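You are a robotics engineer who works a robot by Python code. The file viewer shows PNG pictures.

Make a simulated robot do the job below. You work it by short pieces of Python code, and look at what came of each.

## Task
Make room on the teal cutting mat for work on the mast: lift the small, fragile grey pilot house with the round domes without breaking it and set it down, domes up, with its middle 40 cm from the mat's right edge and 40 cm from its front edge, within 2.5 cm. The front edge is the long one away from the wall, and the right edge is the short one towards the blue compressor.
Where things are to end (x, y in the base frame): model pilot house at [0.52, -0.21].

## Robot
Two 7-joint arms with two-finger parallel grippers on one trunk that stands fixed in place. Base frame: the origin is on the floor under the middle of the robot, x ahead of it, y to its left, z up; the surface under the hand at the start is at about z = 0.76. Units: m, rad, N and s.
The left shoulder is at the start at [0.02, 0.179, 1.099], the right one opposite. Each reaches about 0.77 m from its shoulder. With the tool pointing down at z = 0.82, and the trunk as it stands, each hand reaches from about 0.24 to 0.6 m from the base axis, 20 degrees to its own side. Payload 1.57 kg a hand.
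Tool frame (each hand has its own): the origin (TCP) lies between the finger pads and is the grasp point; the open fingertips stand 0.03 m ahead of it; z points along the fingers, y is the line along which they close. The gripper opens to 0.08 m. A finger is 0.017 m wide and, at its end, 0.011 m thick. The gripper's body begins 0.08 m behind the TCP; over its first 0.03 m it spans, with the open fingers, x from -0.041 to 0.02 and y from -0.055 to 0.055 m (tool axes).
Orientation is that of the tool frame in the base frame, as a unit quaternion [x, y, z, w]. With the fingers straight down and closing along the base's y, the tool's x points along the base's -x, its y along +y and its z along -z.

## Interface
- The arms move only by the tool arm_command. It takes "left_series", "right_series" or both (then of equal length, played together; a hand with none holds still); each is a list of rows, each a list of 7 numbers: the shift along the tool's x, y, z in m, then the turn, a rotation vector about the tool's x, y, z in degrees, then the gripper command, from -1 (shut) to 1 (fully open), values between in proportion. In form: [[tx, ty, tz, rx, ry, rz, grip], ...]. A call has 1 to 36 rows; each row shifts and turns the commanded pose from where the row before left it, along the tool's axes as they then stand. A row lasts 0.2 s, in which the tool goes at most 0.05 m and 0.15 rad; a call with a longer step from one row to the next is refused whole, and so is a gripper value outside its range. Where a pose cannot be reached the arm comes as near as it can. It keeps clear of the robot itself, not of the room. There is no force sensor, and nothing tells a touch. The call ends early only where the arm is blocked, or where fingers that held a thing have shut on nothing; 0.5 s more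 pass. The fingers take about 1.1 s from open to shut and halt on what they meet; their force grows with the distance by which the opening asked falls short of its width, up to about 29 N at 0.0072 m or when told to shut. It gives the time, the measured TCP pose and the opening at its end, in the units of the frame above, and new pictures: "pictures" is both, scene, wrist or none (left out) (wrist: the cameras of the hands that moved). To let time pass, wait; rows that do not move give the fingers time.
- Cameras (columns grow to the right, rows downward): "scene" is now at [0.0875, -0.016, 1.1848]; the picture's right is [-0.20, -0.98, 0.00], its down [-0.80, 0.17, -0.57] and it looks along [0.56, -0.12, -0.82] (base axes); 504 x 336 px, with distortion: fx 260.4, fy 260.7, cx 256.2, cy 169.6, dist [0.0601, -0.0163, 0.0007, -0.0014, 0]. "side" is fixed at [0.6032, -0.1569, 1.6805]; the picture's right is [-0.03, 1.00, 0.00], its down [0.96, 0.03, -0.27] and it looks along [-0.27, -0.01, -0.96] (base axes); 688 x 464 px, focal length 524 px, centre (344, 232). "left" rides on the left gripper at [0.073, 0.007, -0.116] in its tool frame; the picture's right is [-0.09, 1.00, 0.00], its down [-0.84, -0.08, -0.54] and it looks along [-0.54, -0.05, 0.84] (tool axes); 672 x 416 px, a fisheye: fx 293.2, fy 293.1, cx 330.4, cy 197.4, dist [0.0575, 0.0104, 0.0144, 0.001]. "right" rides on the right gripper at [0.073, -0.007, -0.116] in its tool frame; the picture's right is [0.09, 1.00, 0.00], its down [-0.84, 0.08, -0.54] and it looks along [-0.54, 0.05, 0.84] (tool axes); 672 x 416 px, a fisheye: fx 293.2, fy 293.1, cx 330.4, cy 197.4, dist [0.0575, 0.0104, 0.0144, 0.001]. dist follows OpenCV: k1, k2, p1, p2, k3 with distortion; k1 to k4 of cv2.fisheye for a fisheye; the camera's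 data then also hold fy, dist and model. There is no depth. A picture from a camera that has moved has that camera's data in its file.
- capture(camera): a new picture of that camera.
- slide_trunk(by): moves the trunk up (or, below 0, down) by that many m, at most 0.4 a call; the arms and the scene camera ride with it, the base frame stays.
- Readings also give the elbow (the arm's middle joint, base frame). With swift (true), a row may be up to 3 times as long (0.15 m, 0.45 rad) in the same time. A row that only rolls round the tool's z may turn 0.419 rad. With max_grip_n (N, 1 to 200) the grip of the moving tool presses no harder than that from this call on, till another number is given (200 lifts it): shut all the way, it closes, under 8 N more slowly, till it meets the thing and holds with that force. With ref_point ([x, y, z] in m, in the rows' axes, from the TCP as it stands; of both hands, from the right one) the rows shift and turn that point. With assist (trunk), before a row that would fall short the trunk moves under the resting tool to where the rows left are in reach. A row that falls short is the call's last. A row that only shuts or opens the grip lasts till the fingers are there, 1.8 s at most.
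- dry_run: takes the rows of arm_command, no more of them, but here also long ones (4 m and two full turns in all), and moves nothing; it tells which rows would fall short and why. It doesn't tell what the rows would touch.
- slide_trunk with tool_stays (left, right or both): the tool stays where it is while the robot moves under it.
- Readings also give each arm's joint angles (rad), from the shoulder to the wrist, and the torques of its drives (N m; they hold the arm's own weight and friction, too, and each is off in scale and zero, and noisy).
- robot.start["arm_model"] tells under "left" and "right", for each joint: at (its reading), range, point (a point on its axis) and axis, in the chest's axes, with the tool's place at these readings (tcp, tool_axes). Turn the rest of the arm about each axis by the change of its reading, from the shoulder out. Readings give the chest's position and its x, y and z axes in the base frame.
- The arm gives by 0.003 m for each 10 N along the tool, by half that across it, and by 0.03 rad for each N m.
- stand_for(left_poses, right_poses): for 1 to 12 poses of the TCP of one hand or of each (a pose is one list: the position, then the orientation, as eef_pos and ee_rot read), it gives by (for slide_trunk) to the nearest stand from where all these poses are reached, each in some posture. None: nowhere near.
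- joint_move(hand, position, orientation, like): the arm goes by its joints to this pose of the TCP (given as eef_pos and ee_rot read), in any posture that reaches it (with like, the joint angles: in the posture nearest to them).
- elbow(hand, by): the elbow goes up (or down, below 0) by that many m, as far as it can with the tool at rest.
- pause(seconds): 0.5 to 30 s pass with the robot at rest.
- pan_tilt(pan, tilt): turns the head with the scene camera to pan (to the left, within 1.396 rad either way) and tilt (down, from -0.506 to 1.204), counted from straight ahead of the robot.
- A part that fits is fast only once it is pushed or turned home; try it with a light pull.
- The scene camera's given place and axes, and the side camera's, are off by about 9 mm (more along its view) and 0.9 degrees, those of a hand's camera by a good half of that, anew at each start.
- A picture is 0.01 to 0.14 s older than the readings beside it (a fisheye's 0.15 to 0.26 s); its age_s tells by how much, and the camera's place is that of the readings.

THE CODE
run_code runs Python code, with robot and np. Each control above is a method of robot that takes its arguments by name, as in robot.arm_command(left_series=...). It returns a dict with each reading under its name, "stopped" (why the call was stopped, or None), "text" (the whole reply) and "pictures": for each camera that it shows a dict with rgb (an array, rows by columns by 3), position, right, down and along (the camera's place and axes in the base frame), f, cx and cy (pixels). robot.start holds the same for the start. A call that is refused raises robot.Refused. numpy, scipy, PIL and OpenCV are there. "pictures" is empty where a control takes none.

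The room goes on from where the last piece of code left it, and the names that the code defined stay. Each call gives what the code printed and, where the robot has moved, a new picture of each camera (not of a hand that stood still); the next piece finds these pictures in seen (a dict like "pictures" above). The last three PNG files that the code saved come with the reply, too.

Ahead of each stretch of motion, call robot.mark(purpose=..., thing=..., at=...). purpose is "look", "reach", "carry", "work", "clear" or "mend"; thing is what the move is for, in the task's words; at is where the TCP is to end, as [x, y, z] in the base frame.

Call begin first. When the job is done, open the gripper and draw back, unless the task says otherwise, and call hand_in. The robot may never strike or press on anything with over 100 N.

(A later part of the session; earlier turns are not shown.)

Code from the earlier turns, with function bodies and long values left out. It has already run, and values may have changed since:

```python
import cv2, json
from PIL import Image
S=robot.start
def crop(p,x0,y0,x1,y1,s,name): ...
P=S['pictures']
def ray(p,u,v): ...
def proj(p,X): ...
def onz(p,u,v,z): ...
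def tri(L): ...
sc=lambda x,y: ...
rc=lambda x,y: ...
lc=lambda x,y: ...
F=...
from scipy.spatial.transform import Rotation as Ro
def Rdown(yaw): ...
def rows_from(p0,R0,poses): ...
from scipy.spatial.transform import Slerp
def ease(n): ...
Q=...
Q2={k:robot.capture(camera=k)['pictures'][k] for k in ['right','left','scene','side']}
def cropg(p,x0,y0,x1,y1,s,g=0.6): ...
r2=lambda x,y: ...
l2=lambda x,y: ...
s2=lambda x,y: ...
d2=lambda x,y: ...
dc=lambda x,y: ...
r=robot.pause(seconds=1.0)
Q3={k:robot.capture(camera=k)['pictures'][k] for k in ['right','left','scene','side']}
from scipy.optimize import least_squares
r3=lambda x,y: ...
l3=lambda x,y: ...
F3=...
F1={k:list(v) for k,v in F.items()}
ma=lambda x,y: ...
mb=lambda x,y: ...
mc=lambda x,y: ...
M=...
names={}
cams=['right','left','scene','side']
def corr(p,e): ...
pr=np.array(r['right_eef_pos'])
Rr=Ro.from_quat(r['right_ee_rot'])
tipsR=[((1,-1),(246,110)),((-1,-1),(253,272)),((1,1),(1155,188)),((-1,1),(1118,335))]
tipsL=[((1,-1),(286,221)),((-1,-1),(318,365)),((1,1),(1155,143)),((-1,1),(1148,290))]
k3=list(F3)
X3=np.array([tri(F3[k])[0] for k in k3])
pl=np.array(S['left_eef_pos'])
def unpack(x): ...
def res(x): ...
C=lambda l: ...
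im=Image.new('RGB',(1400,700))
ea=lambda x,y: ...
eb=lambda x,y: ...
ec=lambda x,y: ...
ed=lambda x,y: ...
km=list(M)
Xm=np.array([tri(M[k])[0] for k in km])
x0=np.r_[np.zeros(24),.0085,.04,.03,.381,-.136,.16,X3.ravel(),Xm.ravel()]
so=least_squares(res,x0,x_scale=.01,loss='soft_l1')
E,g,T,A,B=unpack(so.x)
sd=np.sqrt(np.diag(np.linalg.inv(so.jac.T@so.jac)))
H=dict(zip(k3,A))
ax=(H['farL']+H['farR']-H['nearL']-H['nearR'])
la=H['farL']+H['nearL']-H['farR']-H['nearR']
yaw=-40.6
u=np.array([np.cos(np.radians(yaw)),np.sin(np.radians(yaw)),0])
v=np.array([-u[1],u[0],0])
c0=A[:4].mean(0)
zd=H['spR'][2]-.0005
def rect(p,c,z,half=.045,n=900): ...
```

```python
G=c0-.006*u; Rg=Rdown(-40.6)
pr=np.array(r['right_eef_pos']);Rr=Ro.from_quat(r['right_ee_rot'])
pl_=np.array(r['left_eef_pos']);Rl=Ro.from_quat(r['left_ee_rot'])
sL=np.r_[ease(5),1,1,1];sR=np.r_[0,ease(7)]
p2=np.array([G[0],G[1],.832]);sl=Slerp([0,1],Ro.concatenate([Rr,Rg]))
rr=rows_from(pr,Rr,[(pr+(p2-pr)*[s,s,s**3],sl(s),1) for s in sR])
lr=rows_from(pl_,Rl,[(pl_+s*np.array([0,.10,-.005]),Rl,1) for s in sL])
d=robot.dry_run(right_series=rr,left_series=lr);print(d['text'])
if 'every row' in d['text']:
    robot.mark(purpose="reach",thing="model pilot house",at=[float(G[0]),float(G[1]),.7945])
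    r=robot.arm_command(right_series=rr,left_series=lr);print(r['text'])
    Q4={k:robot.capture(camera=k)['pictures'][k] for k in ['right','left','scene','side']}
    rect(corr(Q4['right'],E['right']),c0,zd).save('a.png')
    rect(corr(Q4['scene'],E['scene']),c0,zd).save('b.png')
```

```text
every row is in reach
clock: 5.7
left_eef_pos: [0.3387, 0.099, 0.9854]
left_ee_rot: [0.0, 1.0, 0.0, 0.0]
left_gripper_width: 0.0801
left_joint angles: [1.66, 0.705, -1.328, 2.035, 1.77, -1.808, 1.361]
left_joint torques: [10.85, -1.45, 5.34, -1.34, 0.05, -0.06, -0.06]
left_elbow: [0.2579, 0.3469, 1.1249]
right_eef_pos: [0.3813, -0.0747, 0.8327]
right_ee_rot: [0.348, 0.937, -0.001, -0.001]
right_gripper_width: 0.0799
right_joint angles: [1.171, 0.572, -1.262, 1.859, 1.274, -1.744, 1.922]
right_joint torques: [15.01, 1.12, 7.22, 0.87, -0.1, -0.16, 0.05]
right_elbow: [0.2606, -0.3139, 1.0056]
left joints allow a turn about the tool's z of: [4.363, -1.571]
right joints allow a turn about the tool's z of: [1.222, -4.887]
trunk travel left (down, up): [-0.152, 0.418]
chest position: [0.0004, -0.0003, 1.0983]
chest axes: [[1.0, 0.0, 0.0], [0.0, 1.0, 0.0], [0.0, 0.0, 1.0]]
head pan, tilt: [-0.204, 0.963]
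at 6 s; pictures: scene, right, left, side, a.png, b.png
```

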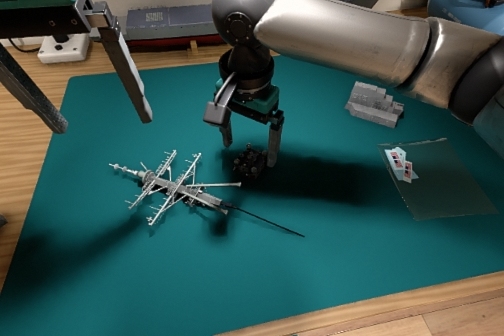

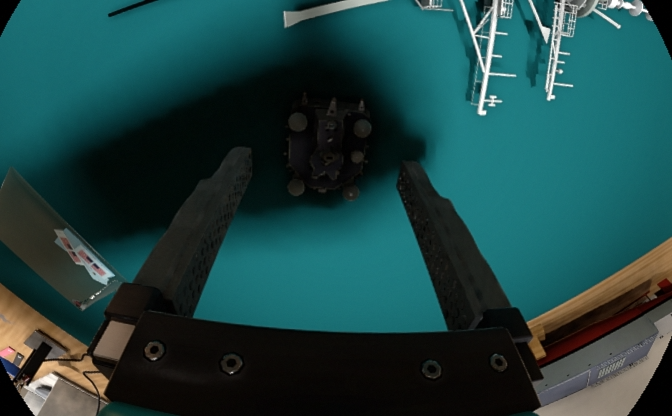

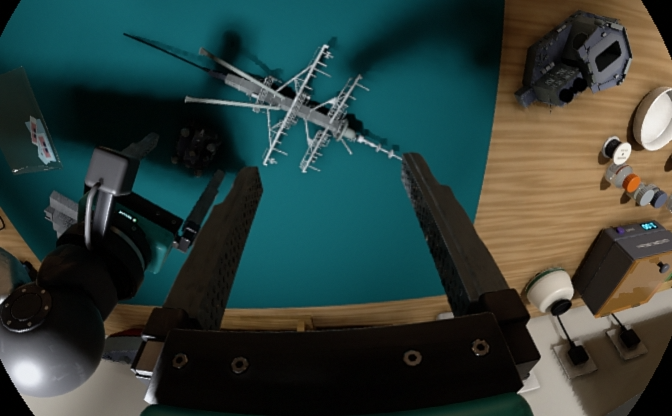

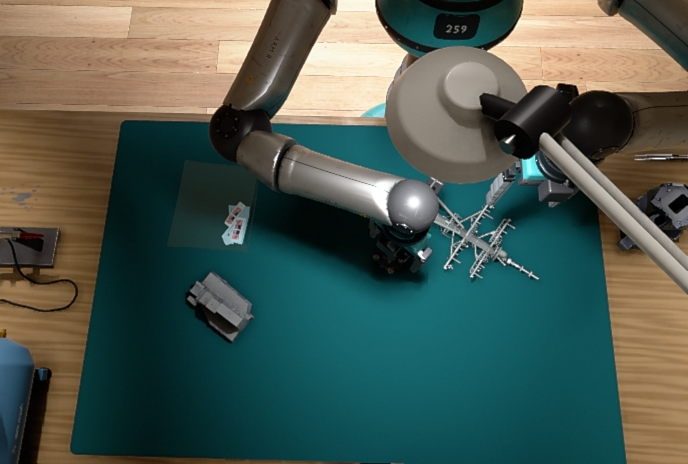

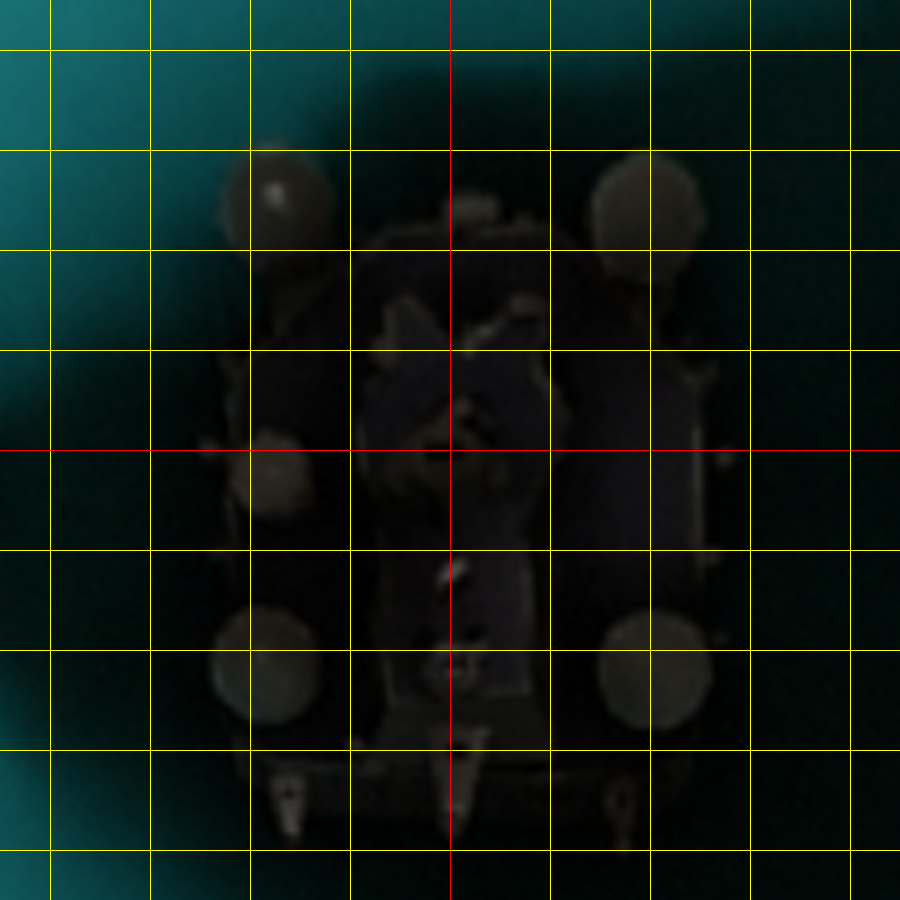

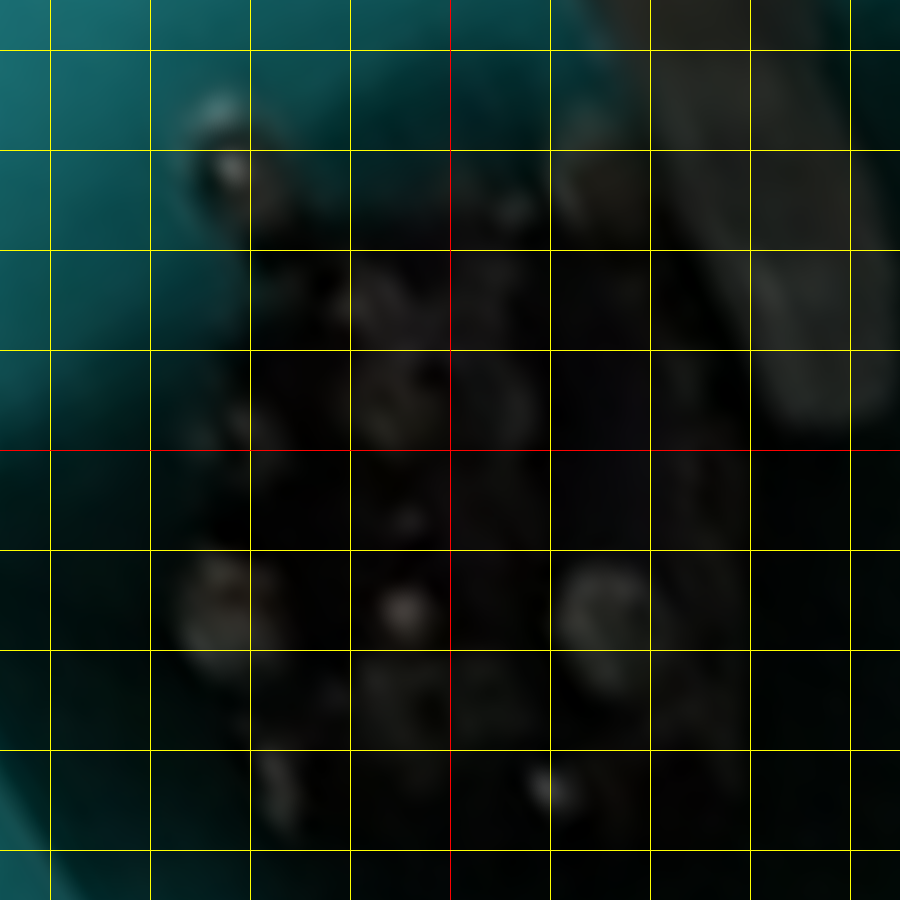

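```python
pr=np.array(r['right_eef_pos']);Rr=Ro.from_quat(r['right_ee_rot'])
pg=np.array([G[0],G[1],.7945])-.0005*v
rr=rows_from(pr,Rr,[(pr+(pg-pr)*s,Rg,1-.28*s) for s in ease(5)])
robot.mark(purpose="reach",thing="model pilot house",at=[float(x) for x in pg])
r=robot.arm_command(right_series=rr,max_grip_n=3);print(r['text'])
Q5={k:robot.capture(camera=k)['pictures'][k] for k in ['right','left','scene','side']}
cropg(Q5['right'],220,110,440,280,5,.45).save('a.png')
cropg(Q5['scene'],200,110,300,200,9,.45).save('b.png')
cropg(Q5['left'],130,100,260,200,8,.45).save('c.png')
```

```text
clock: 6.9
left_eef_pos: [0.3386, 0.0989, 0.9854]
left_ee_rot: [0.0, 1.0, 0.0, 0.0]
left_gripper_width: 0.0801
left_joint angles: [1.66, 0.703, -1.326, 2.035, 1.77, -1.808, 1.361]
left_joint torques: [11.03, -0.61, 5.52, -1.21, 0.07, -0.02, -0.08]
left_elbow: [0.2579, 0.3469, 1.1249]
right_eef_pos: [0.3823, -0.0758, 0.7935]
right_ee_rot: [0.348, 0.938, 0.003, -0.002]
right_gripper_width: 0.07
right_joint angles: [1.101, 0.576, -1.297, 1.822, 1.197, -1.665, 1.883]
right_joint torques: [15.2, 1.69, 6.94, 0.91, -0.1, 0.07, 0.01]
right_elbow: [0.253, -0.3157, 0.9896]
right joints allow a turn about the tool's z of: [1.222, -4.887]
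trunk travel left (down, up): [-0.152, 0.418]
chest position: [0.0004, -0.0003, 1.0983]
chest axes: [[1.0, 0.0, 0.0], [0.0, 1.0, 0.0], [0.0, 0.0, 1.0]]
head pan, tilt: [-0.204, 0.963]
at 7 s; pictures: scene, right, side, a.png, b.png, c.png
```

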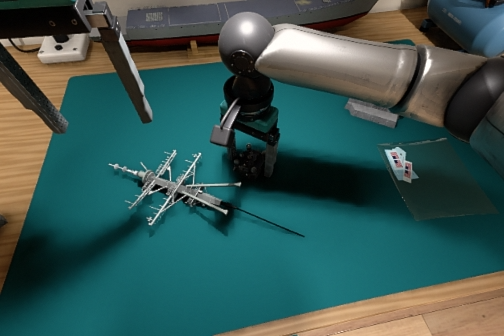

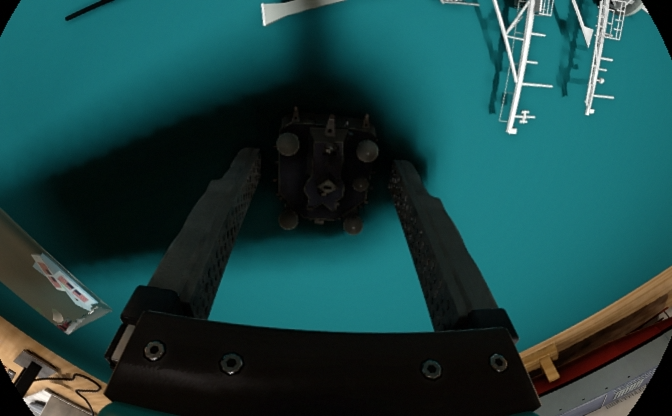

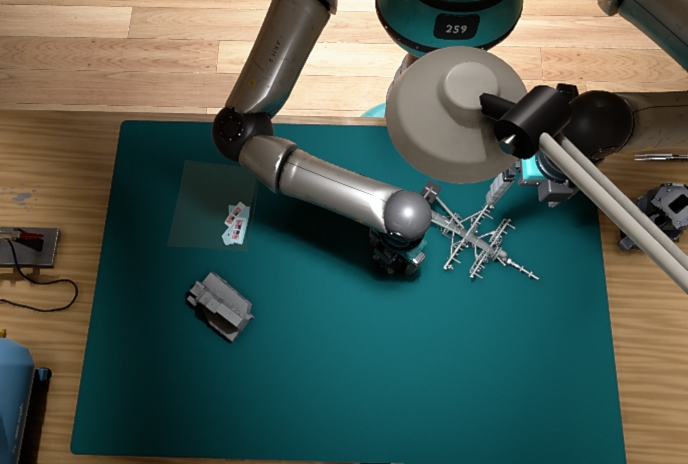

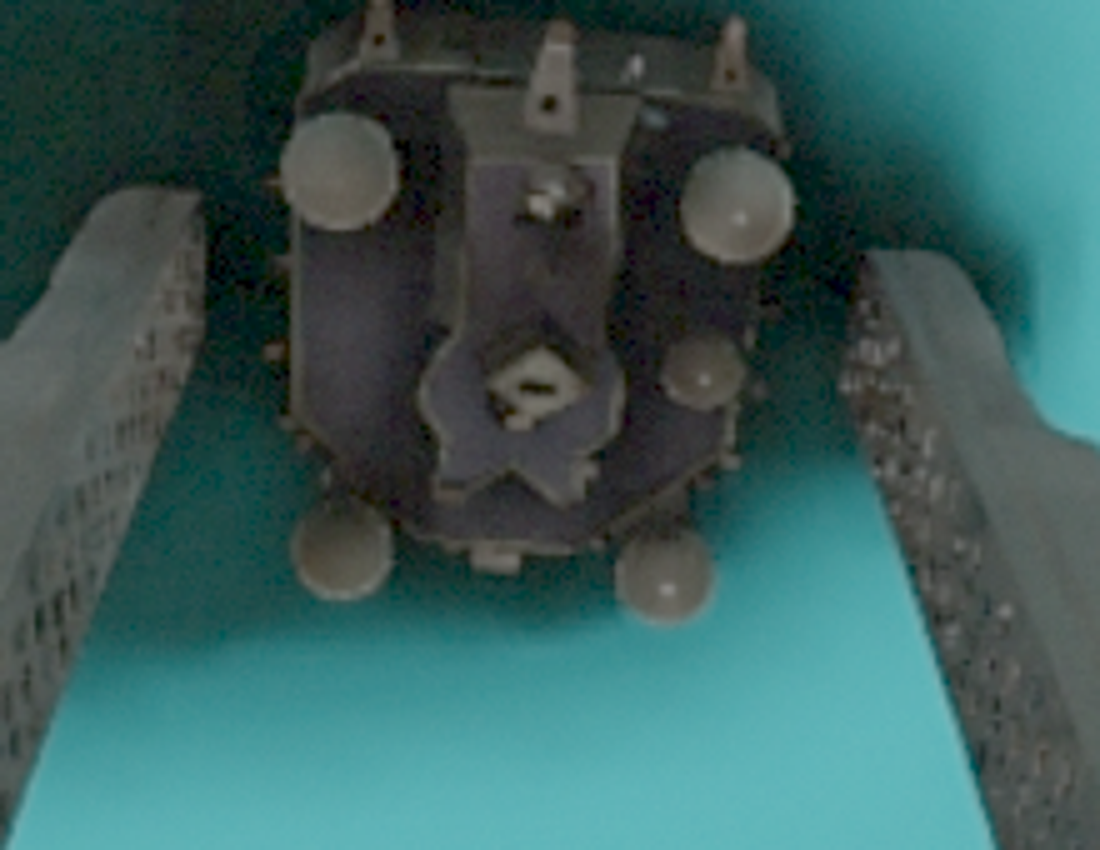

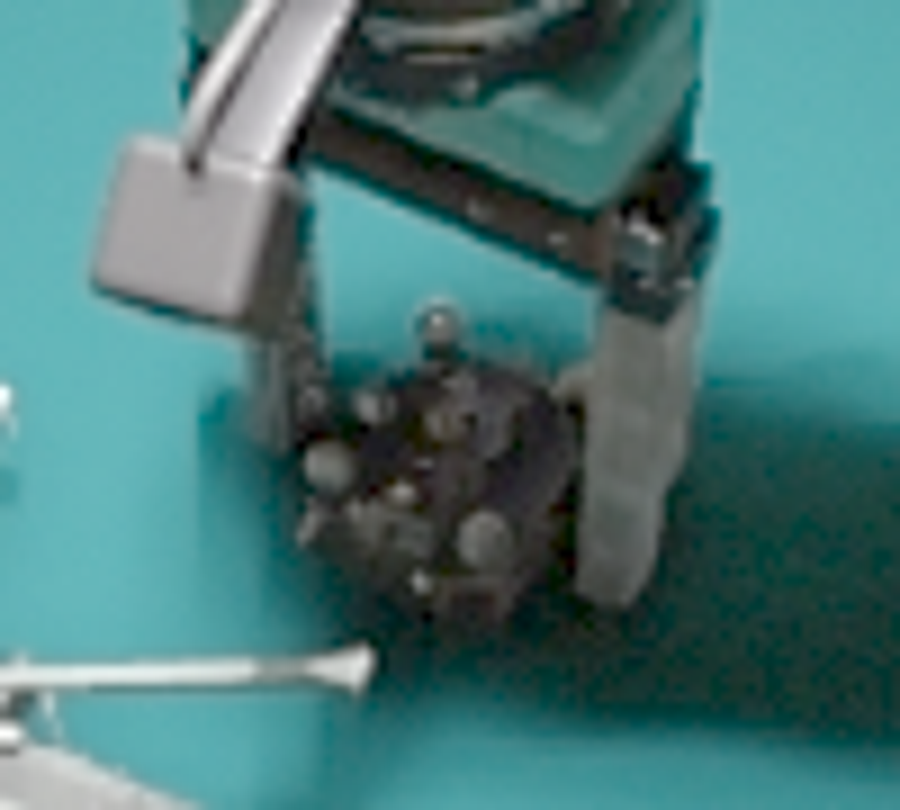

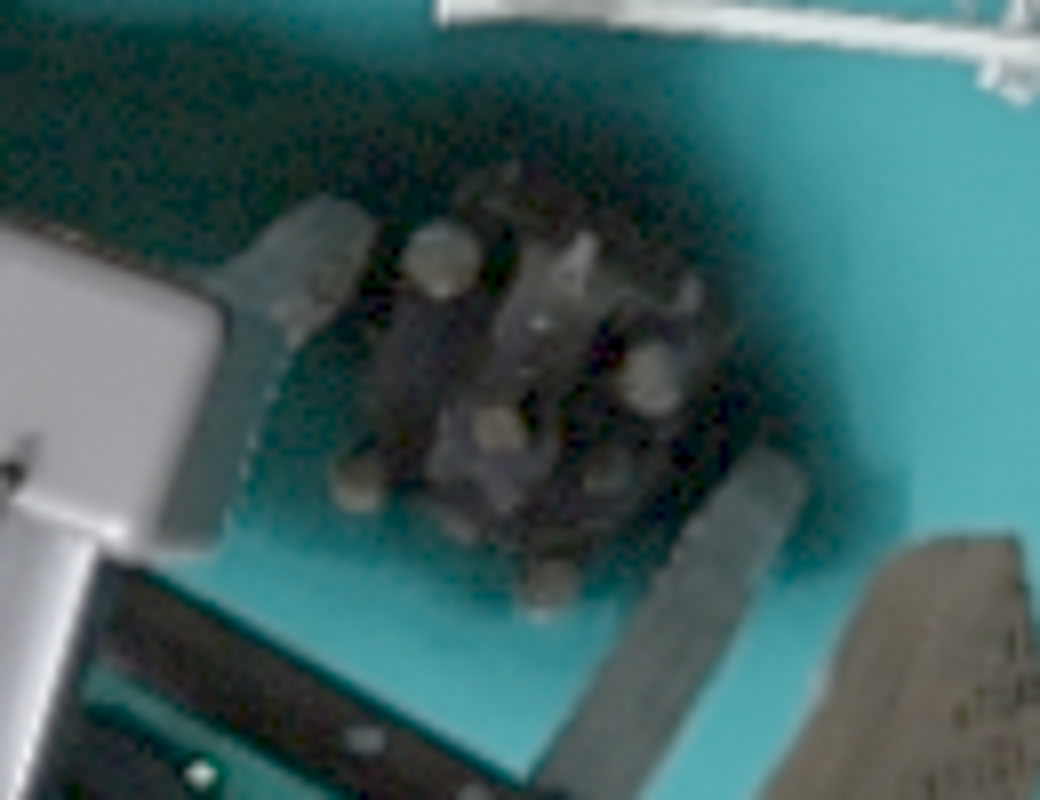

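```python
r=robot.arm_command(right_series=[[0,0,0,0,0,0,-1]],max_grip_n=3);print(r['stopped'],r['clock'],r['right_eef_pos'],r['right_ee_rot'],r['right_gripper_width'])
Q6={k:robot.capture(camera=k)['pictures'][k] for k in ['right','left','scene','side']}
cropg(Q6['right'],220,100,440,270,5,.45).save('a.png')
```

```text
None 9.2 [0.3824, -0.0759, 0.7935] [0.348, 0.938, 0.003, -0.002] 0.0486
at 9 s; pictures: scene, right, side, a.png
```

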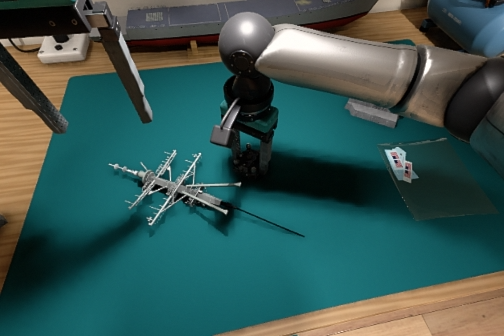

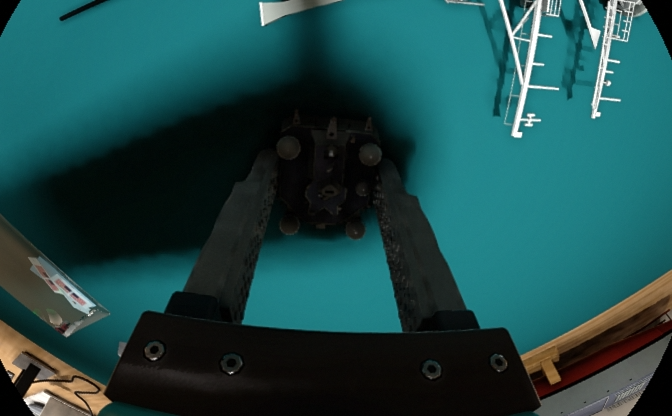

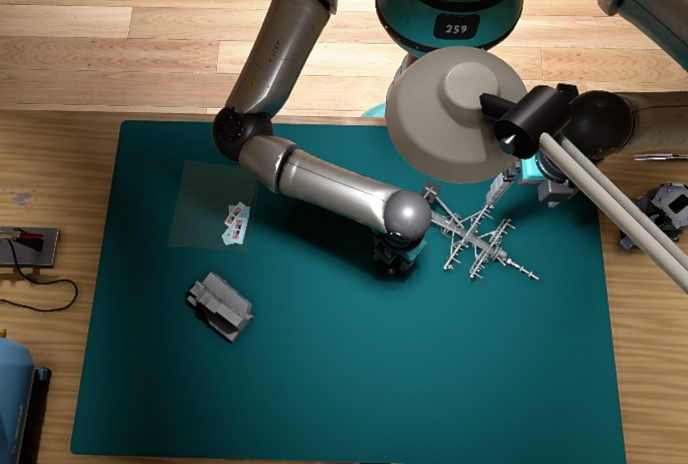

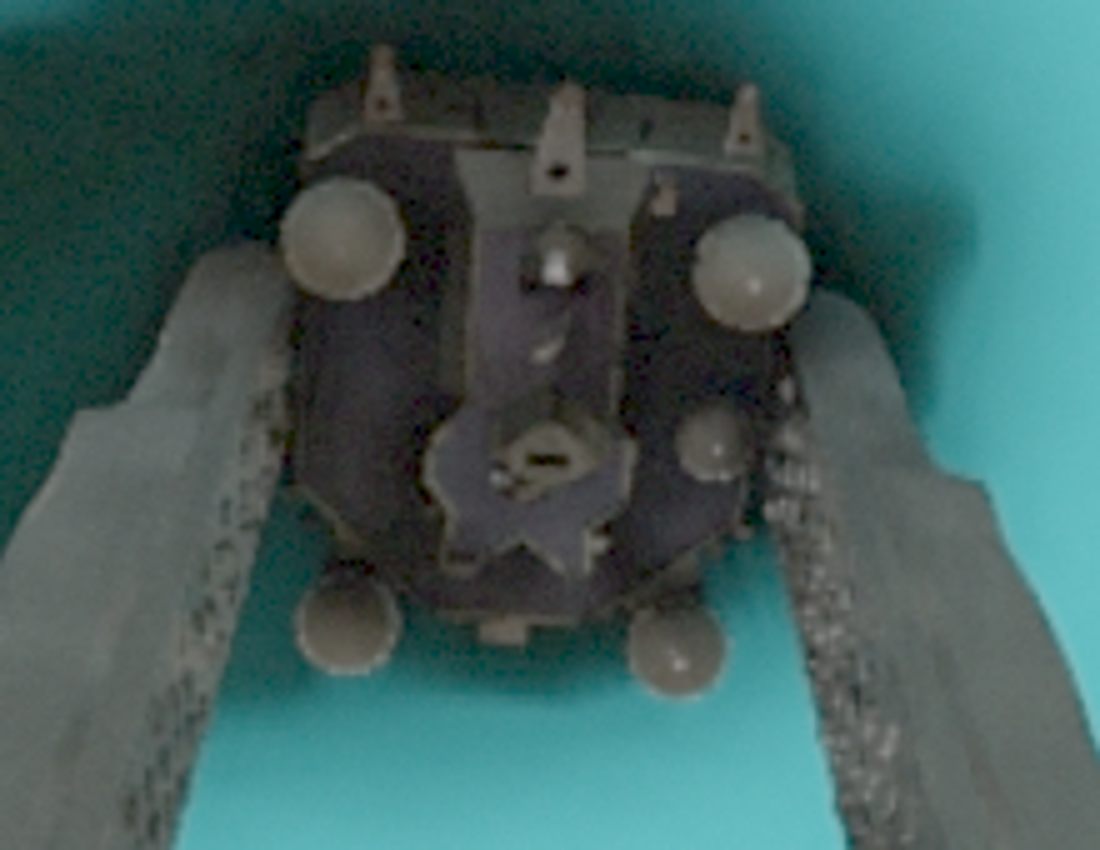

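```python
pr=np.array(r['right_eef_pos']);Rr=Ro.from_quat(r['right_ee_rot']);zg=pr[2];Rh=Rr
pt=np.array([.521,-.209,zg])-.003*u
robot.mark(purpose="carry",thing="model pilot house",at=[float(x) for x in pt])
rr=rows_from(pr,Rr,[(pr+np.array([0,0,.035])*s+.006*u*s**3,Rh,-1) for s in ease(5)])
r=robot.arm_command(right_series=rr);print(r['stopped'],r['clock'],r['right_eef_pos'],r['right_ee_rot'],r['right_gripper_width'])
Q7={k:robot.capture(camera=k)['pictures'][k] for k in ['right','left','scene','side']}
cropg(Q7['right'],220,100,440,270,5,.45).save('a.png')
cropg(Q7['scene'],200,100,300,190,9,.45).save('b.png')
```

```text
None 10.6 [0.3856, -0.0804, 0.8297] [0.348, 0.938, 0.002, -0.002] 0.0486
at 11 s; pictures: scene, right, side, a.png, b.png
```

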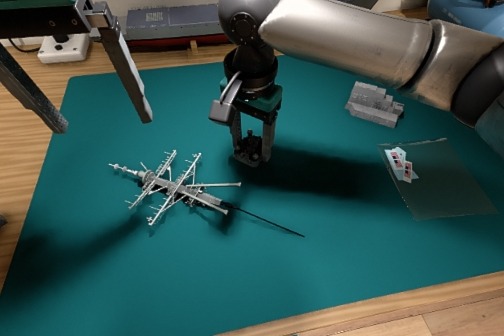

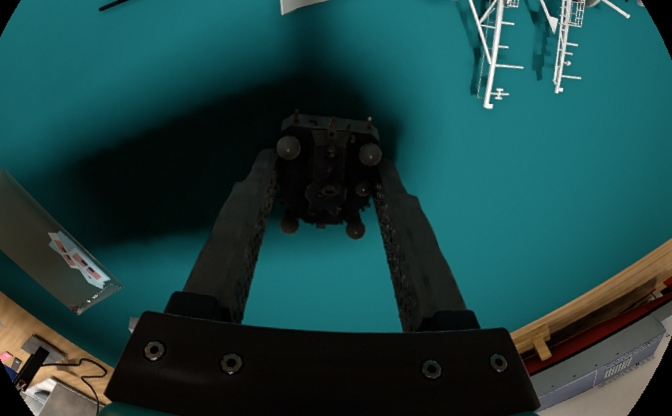

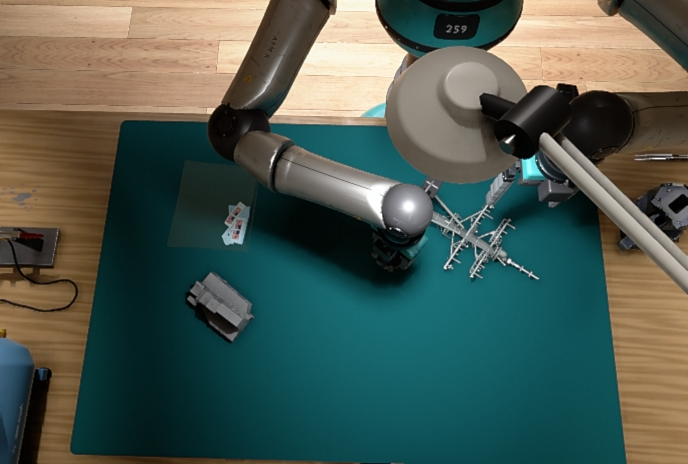

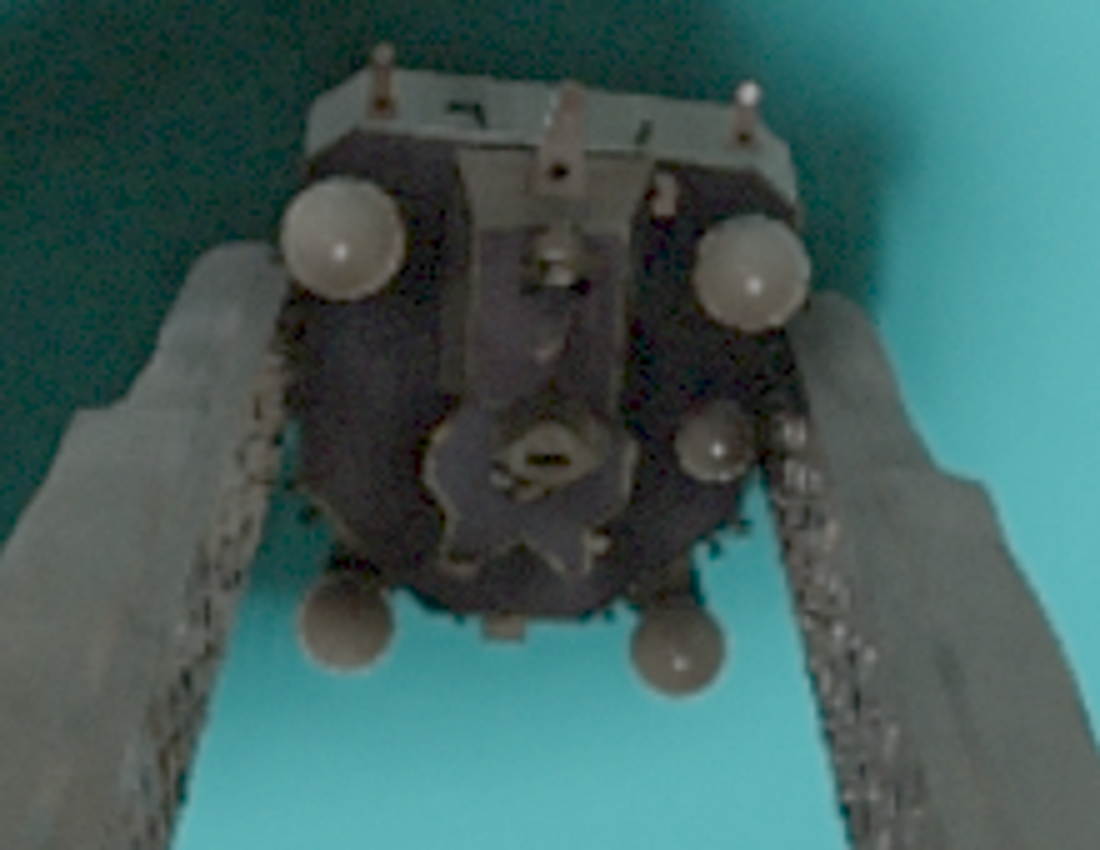

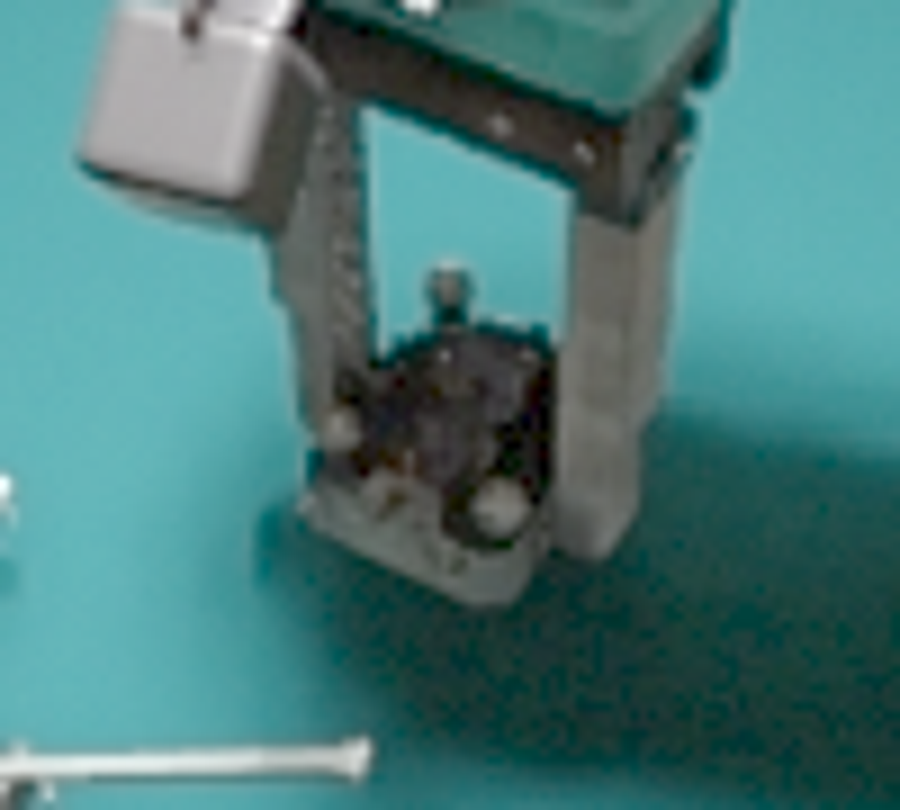

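```python
pr=np.array(r['right_eef_pos']);Rr=Ro.from_quat(r['right_ee_rot'])
pe=pt+[0,0,.006]
n=16;sx=np.r_[ease(13),1,1,1];sz=np.r_[np.zeros(8),ease(8)]
rr=rows_from(pr,Rr,[(pr+(pe-pr)*[a,a,b],Rh,-1) for a,b in zip(sx,sz)])
d=robot.dry_run(right_series=rr+[[0,0,.007,0,0,0,-1]]);print(d['text'])
if 'every row' in d['text']:
    r=robot.arm_command(right_series=rr);print(r['text'])
    Q8={k:robot.capture(camera=k)['pictures'][k] for k in ['right','left','scene','side']}
    cropg(Q8['right'],220,100,440,270,5,.45).save('a.png')
```

```text
every row is in reach
clock: 13.9
left_eef_pos: [0.3387, 0.0989, 0.9853]
left_ee_rot: [0.0, 1.0, 0.0, 0.0]
left_gripper_width: 0.0801
left_joint angles: [1.658, 0.705, -1.328, 2.035, 1.77, -1.808, 1.361]
left_joint torques: [11.11, -0.92, 5.52, -1.44, 0.09, -0.03, -0.09]
left_elbow: [0.2579, 0.3469, 1.1249]
right_eef_pos: [0.518, -0.2058, 0.7998]
right_ee_rot: [0.348, 0.937, 0.003, 0.001]
right_gripper_width: 0.0486
right_joint angles: [1.227, 0.562, -1.237, 1.105, 1.25, -1.562, 1.206]
right_joint torques: [18.54, 1.64, 6.3, 0.79, -0.06, 0.01, 0.0]
right_elbow: [0.2696, -0.3102, 1.0185]
right joints allow a turn about the tool's z of: [2.793, -4.189]
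trunk travel left (down, up): [-0.152, 0.418]
chest position: [0.0004, -0.0003, 1.0985]
chest axes: [[1.0, 0.0, 0.0], [0.0, 1.0, 0.0], [0.0, 0.0, 1.0]]
head pan, tilt: [-0.204, 0.963]
at 14 s; pictures: scene, right, side, a.png
```

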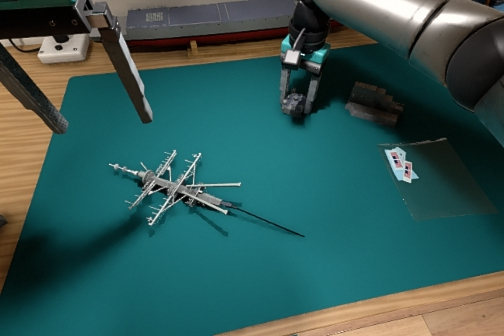

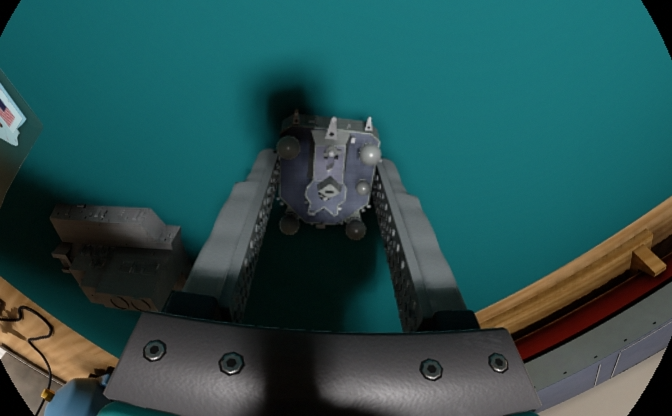

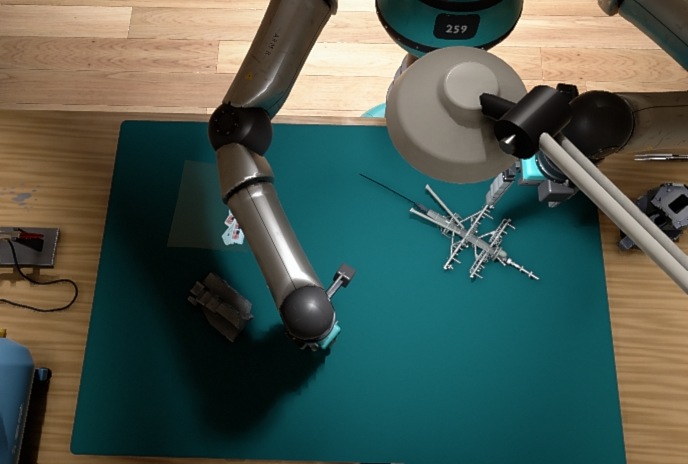

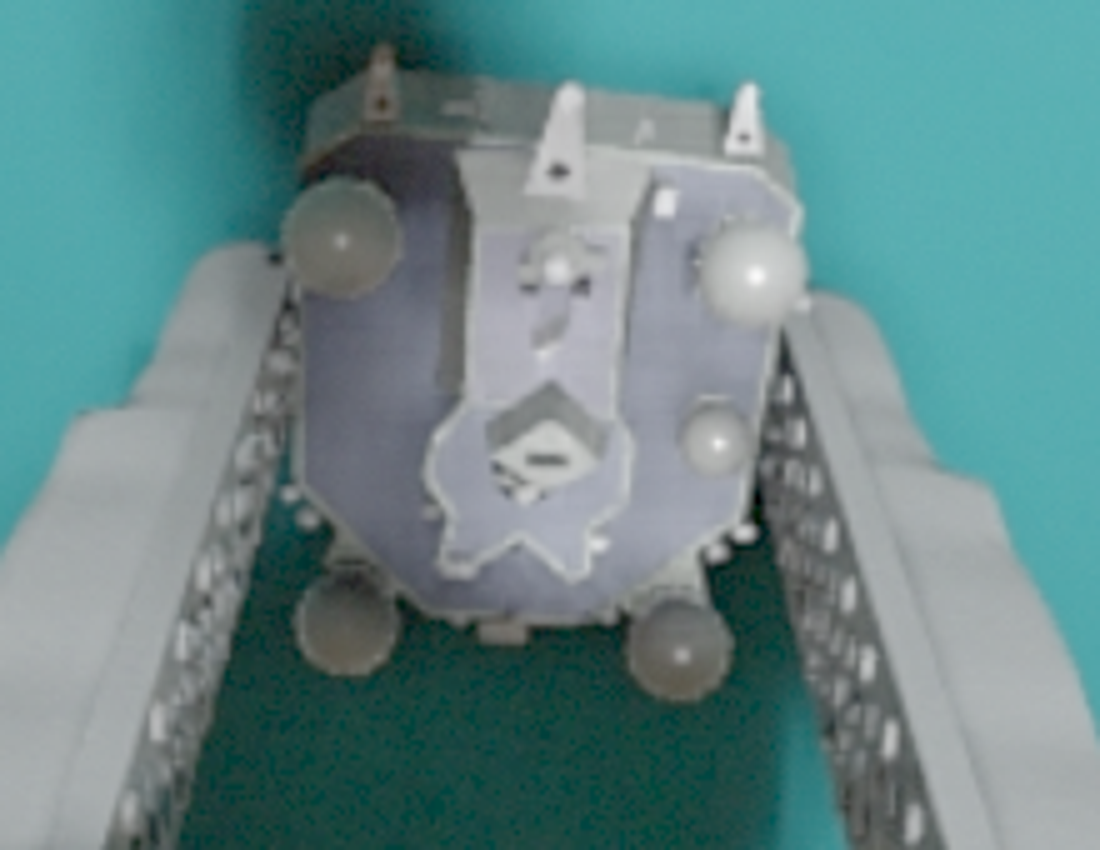

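```python
pr=np.array(r['right_eef_pos']);Rr=Ro.from_quat(r['right_ee_rot'])
pe=np.array([pr[0],pr[1],zg-.0002])
rr=rows_from(pr,Rr,[(pr+(pe-pr)*s,Rr,-1) for s in [.35,.68,.9,1]])
r=robot.arm_command(right_series=rr);print(r['stopped'],r['clock'],r['right_eef_pos'],r['right_ee_rot'],r['right_gripper_width'],r['right_joint torques'])
Q9={k:robot.capture(camera=k)['pictures'][k] for k in ['right','left','scene','side']}
cropg(Q9['right'],220,100,440,270,5,.45).save('a.png')
cropg(Q9['scene'],260,65,340,135,10,.5).save('b.png')
```

```text
None 14.8 [0.5186, -0.2054, 0.7938] [0.348, 0.937, 0.003, 0.001] 0.0486 [18.05, 1.66, 6.02, 0.39, -0.11, 0.13, -0.03]
at 15 s; pictures: scene, right, side, a.png, b.png
```

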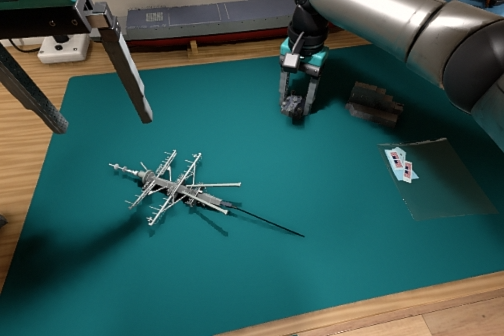

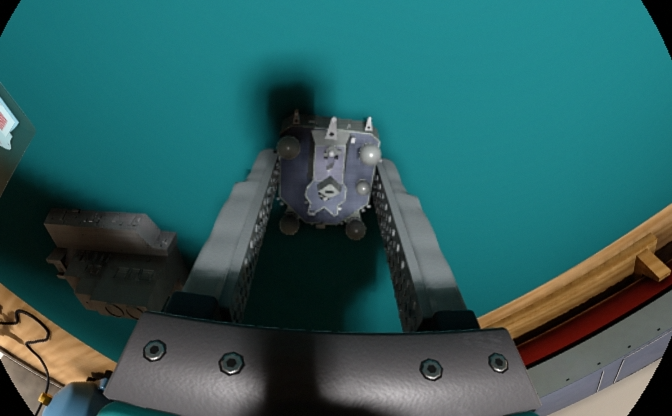

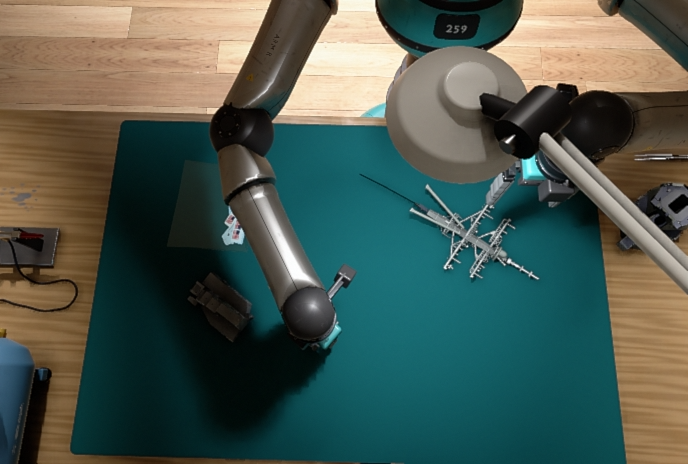

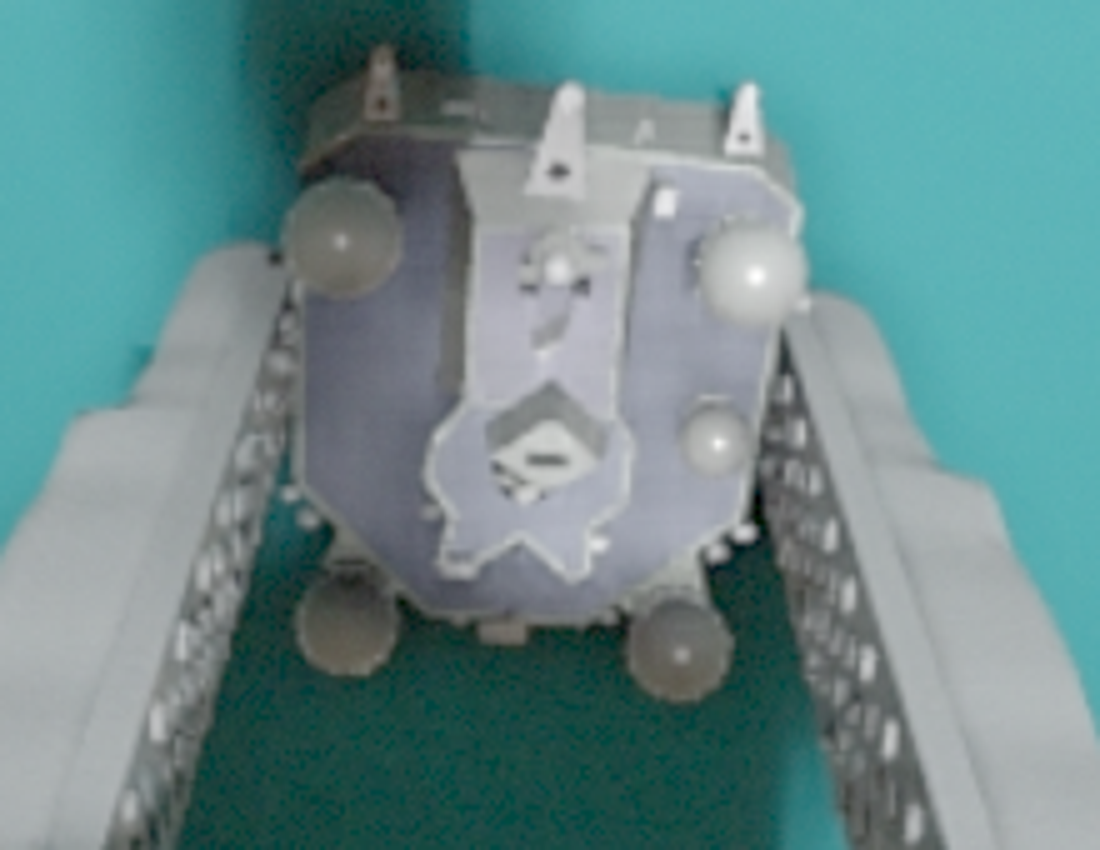

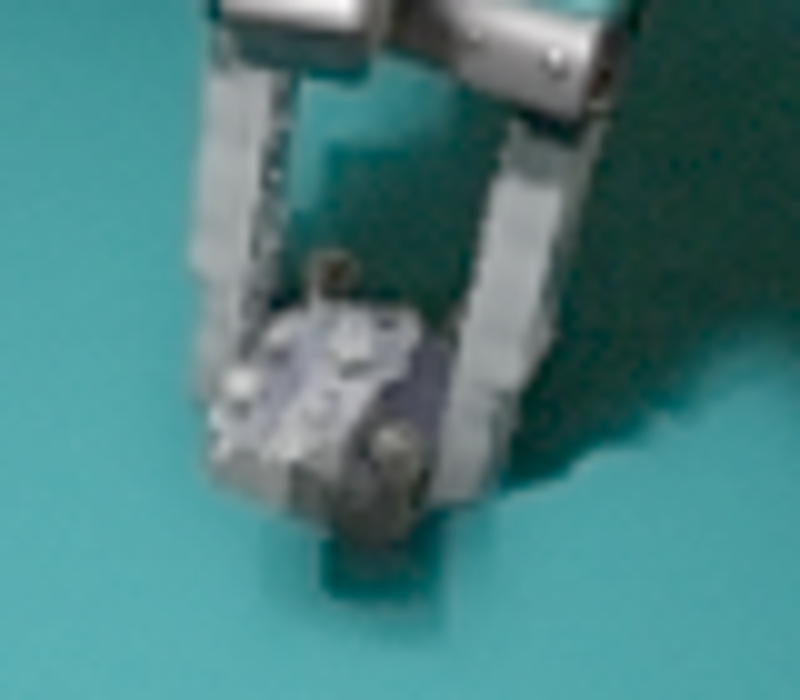

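```python
pend=np.array([.41,-.28,.93])
robot.mark(purpose="clear",thing="model pilot house",at=[float(x) for x in pend])
r=robot.arm_command(right_series=[[0,0,0,0,0,0,1]]);print(r['stopped'],r['clock'],r['right_eef_pos'],r['right_gripper_width'])
if r['right_gripper_width']>.07:
    pr=np.array(r['right_eef_pos']);Rr=Ro.from_quat(r['right_ee_rot'])
    c1=pr+[0,0,.08];c2=pr+[0,0,.125]
    rr=rows_from(pr,Rr,[((1-s)**3*pr+3*s*(1-s)**2*c1+3*s*s*(1-s)*c2+s**3*pend,Rr,1) for s in ease(10)])
    d=robot.dry_run(right_series=rr);print(d['text'])
    if 'every row' in d['text']:
        r=robot.arm_command(right_series=rr);print(r['stopped'],r['clock'],r['right_eef_pos'],r['right_gripper_width'])
QA={k:robot.capture(camera=k)['pictures'][k] for k in ['right','left','scene','side']}
rect(corr(QA['right'],E['right']),[.52,-.21],zd).save('a.png')
rect(corr(QA['side'],E['side']),[.52,-.21],zd).save('b.png')
```

```text
None 15.6 [0.5178, -0.2065, 0.7937] 0.0796
every row is in reach
None 18.2 [0.4115, -0.2813, 0.9283] 0.0796
at 18 s; pictures: scene, right, side, a.png, b.png
```

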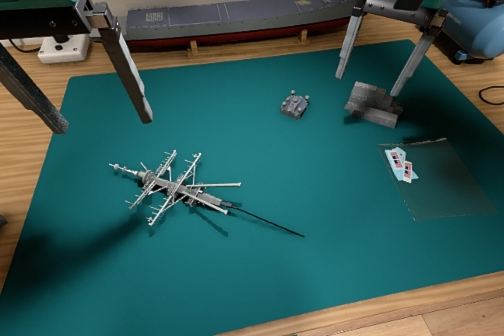

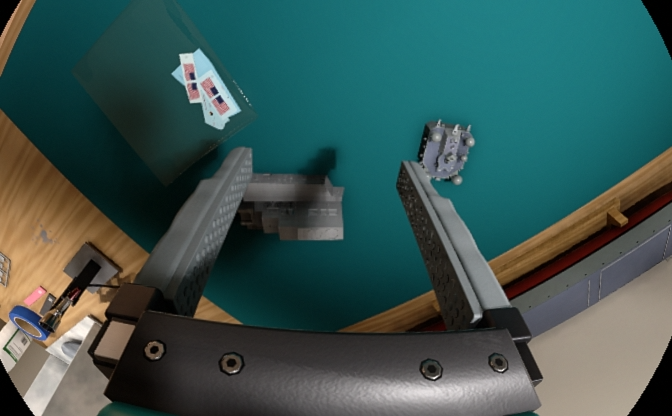

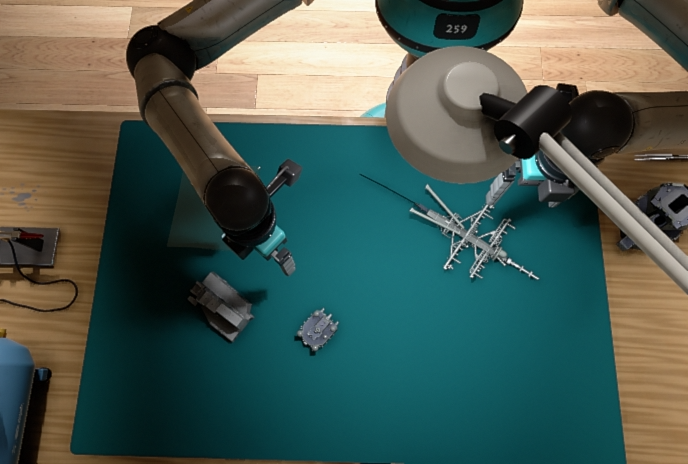

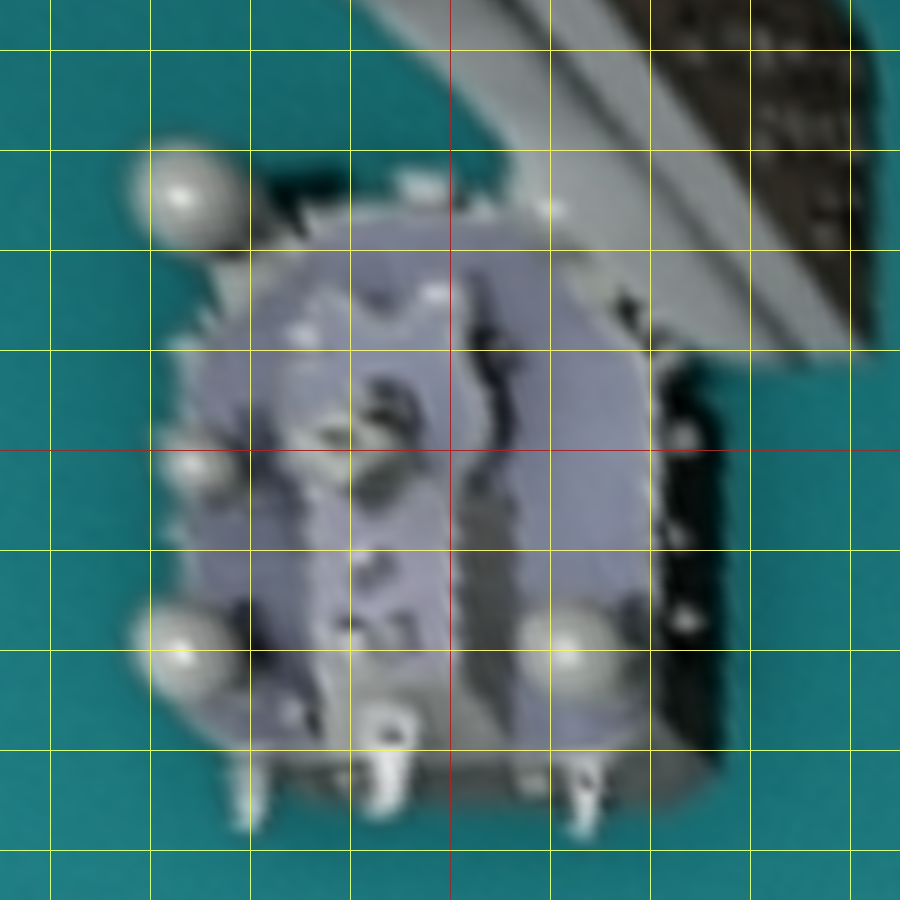

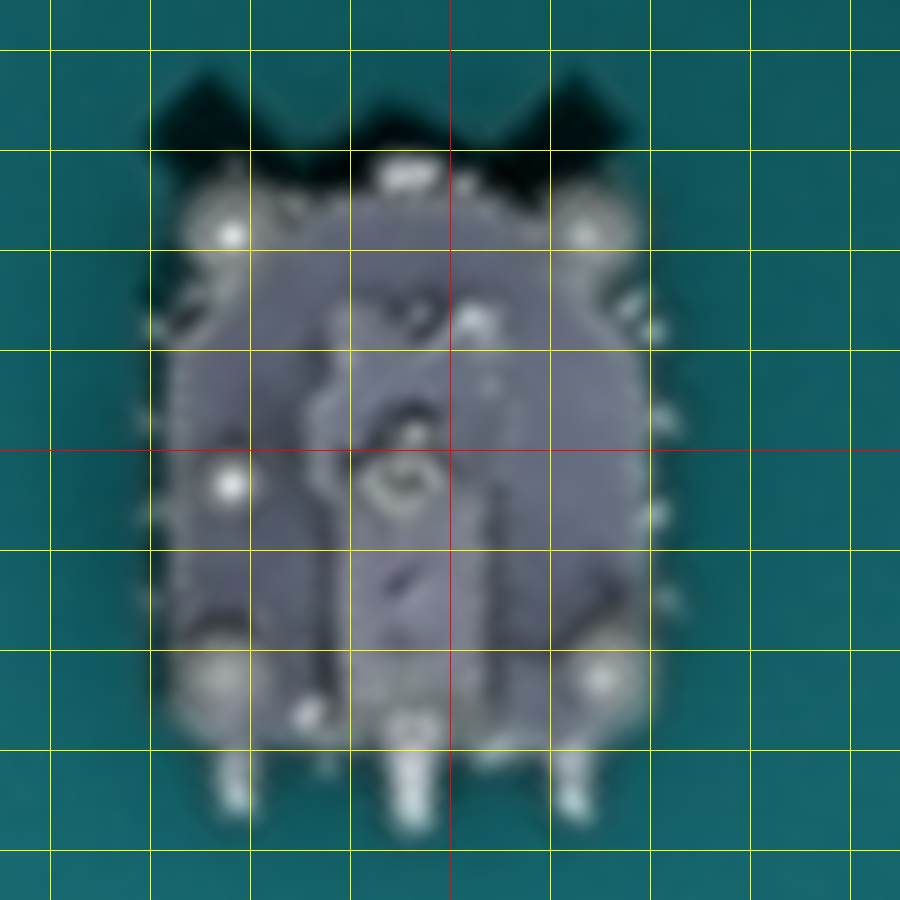

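```python
ps=corr(QA['side'],E['side']);hc=np.array([.52,-.21,0])-.003*u+.004*v
im=QA['side']['rgb'].astype(int);teal=(im[...,1]>im[...,0]+3)&(im[...,2]>im[...,0]+3)
fr=[(x,105+np.argmax(teal[105:140,x])-.5) for x in range(240,355,10)]
ri=[(60+np.argmax(teal[y,60:140])-.5,y) for y in range(135,330,10)]
for n,L in(('front',fr),('right',ri)):
    X=np.array([onz(ps,a,b,.761)[:2] for a,b in L]);m=X.mean(0);nn=np.linalg.svd(X-m)[2][1]
    print(n,abs((hc[:2]-m)@nn),np.std((X-m)@nn))
print(hc)
```

```text
front 0.3967280307712135 0.0005703159886128532
right 0.3995844396370742 0.0005277331125190895
[ 0.5203 -0.205   0.    ]
at 18 s; pictures: none, as the robot has not moved
```

Request:
hand_in()

```text
Handed in.
```

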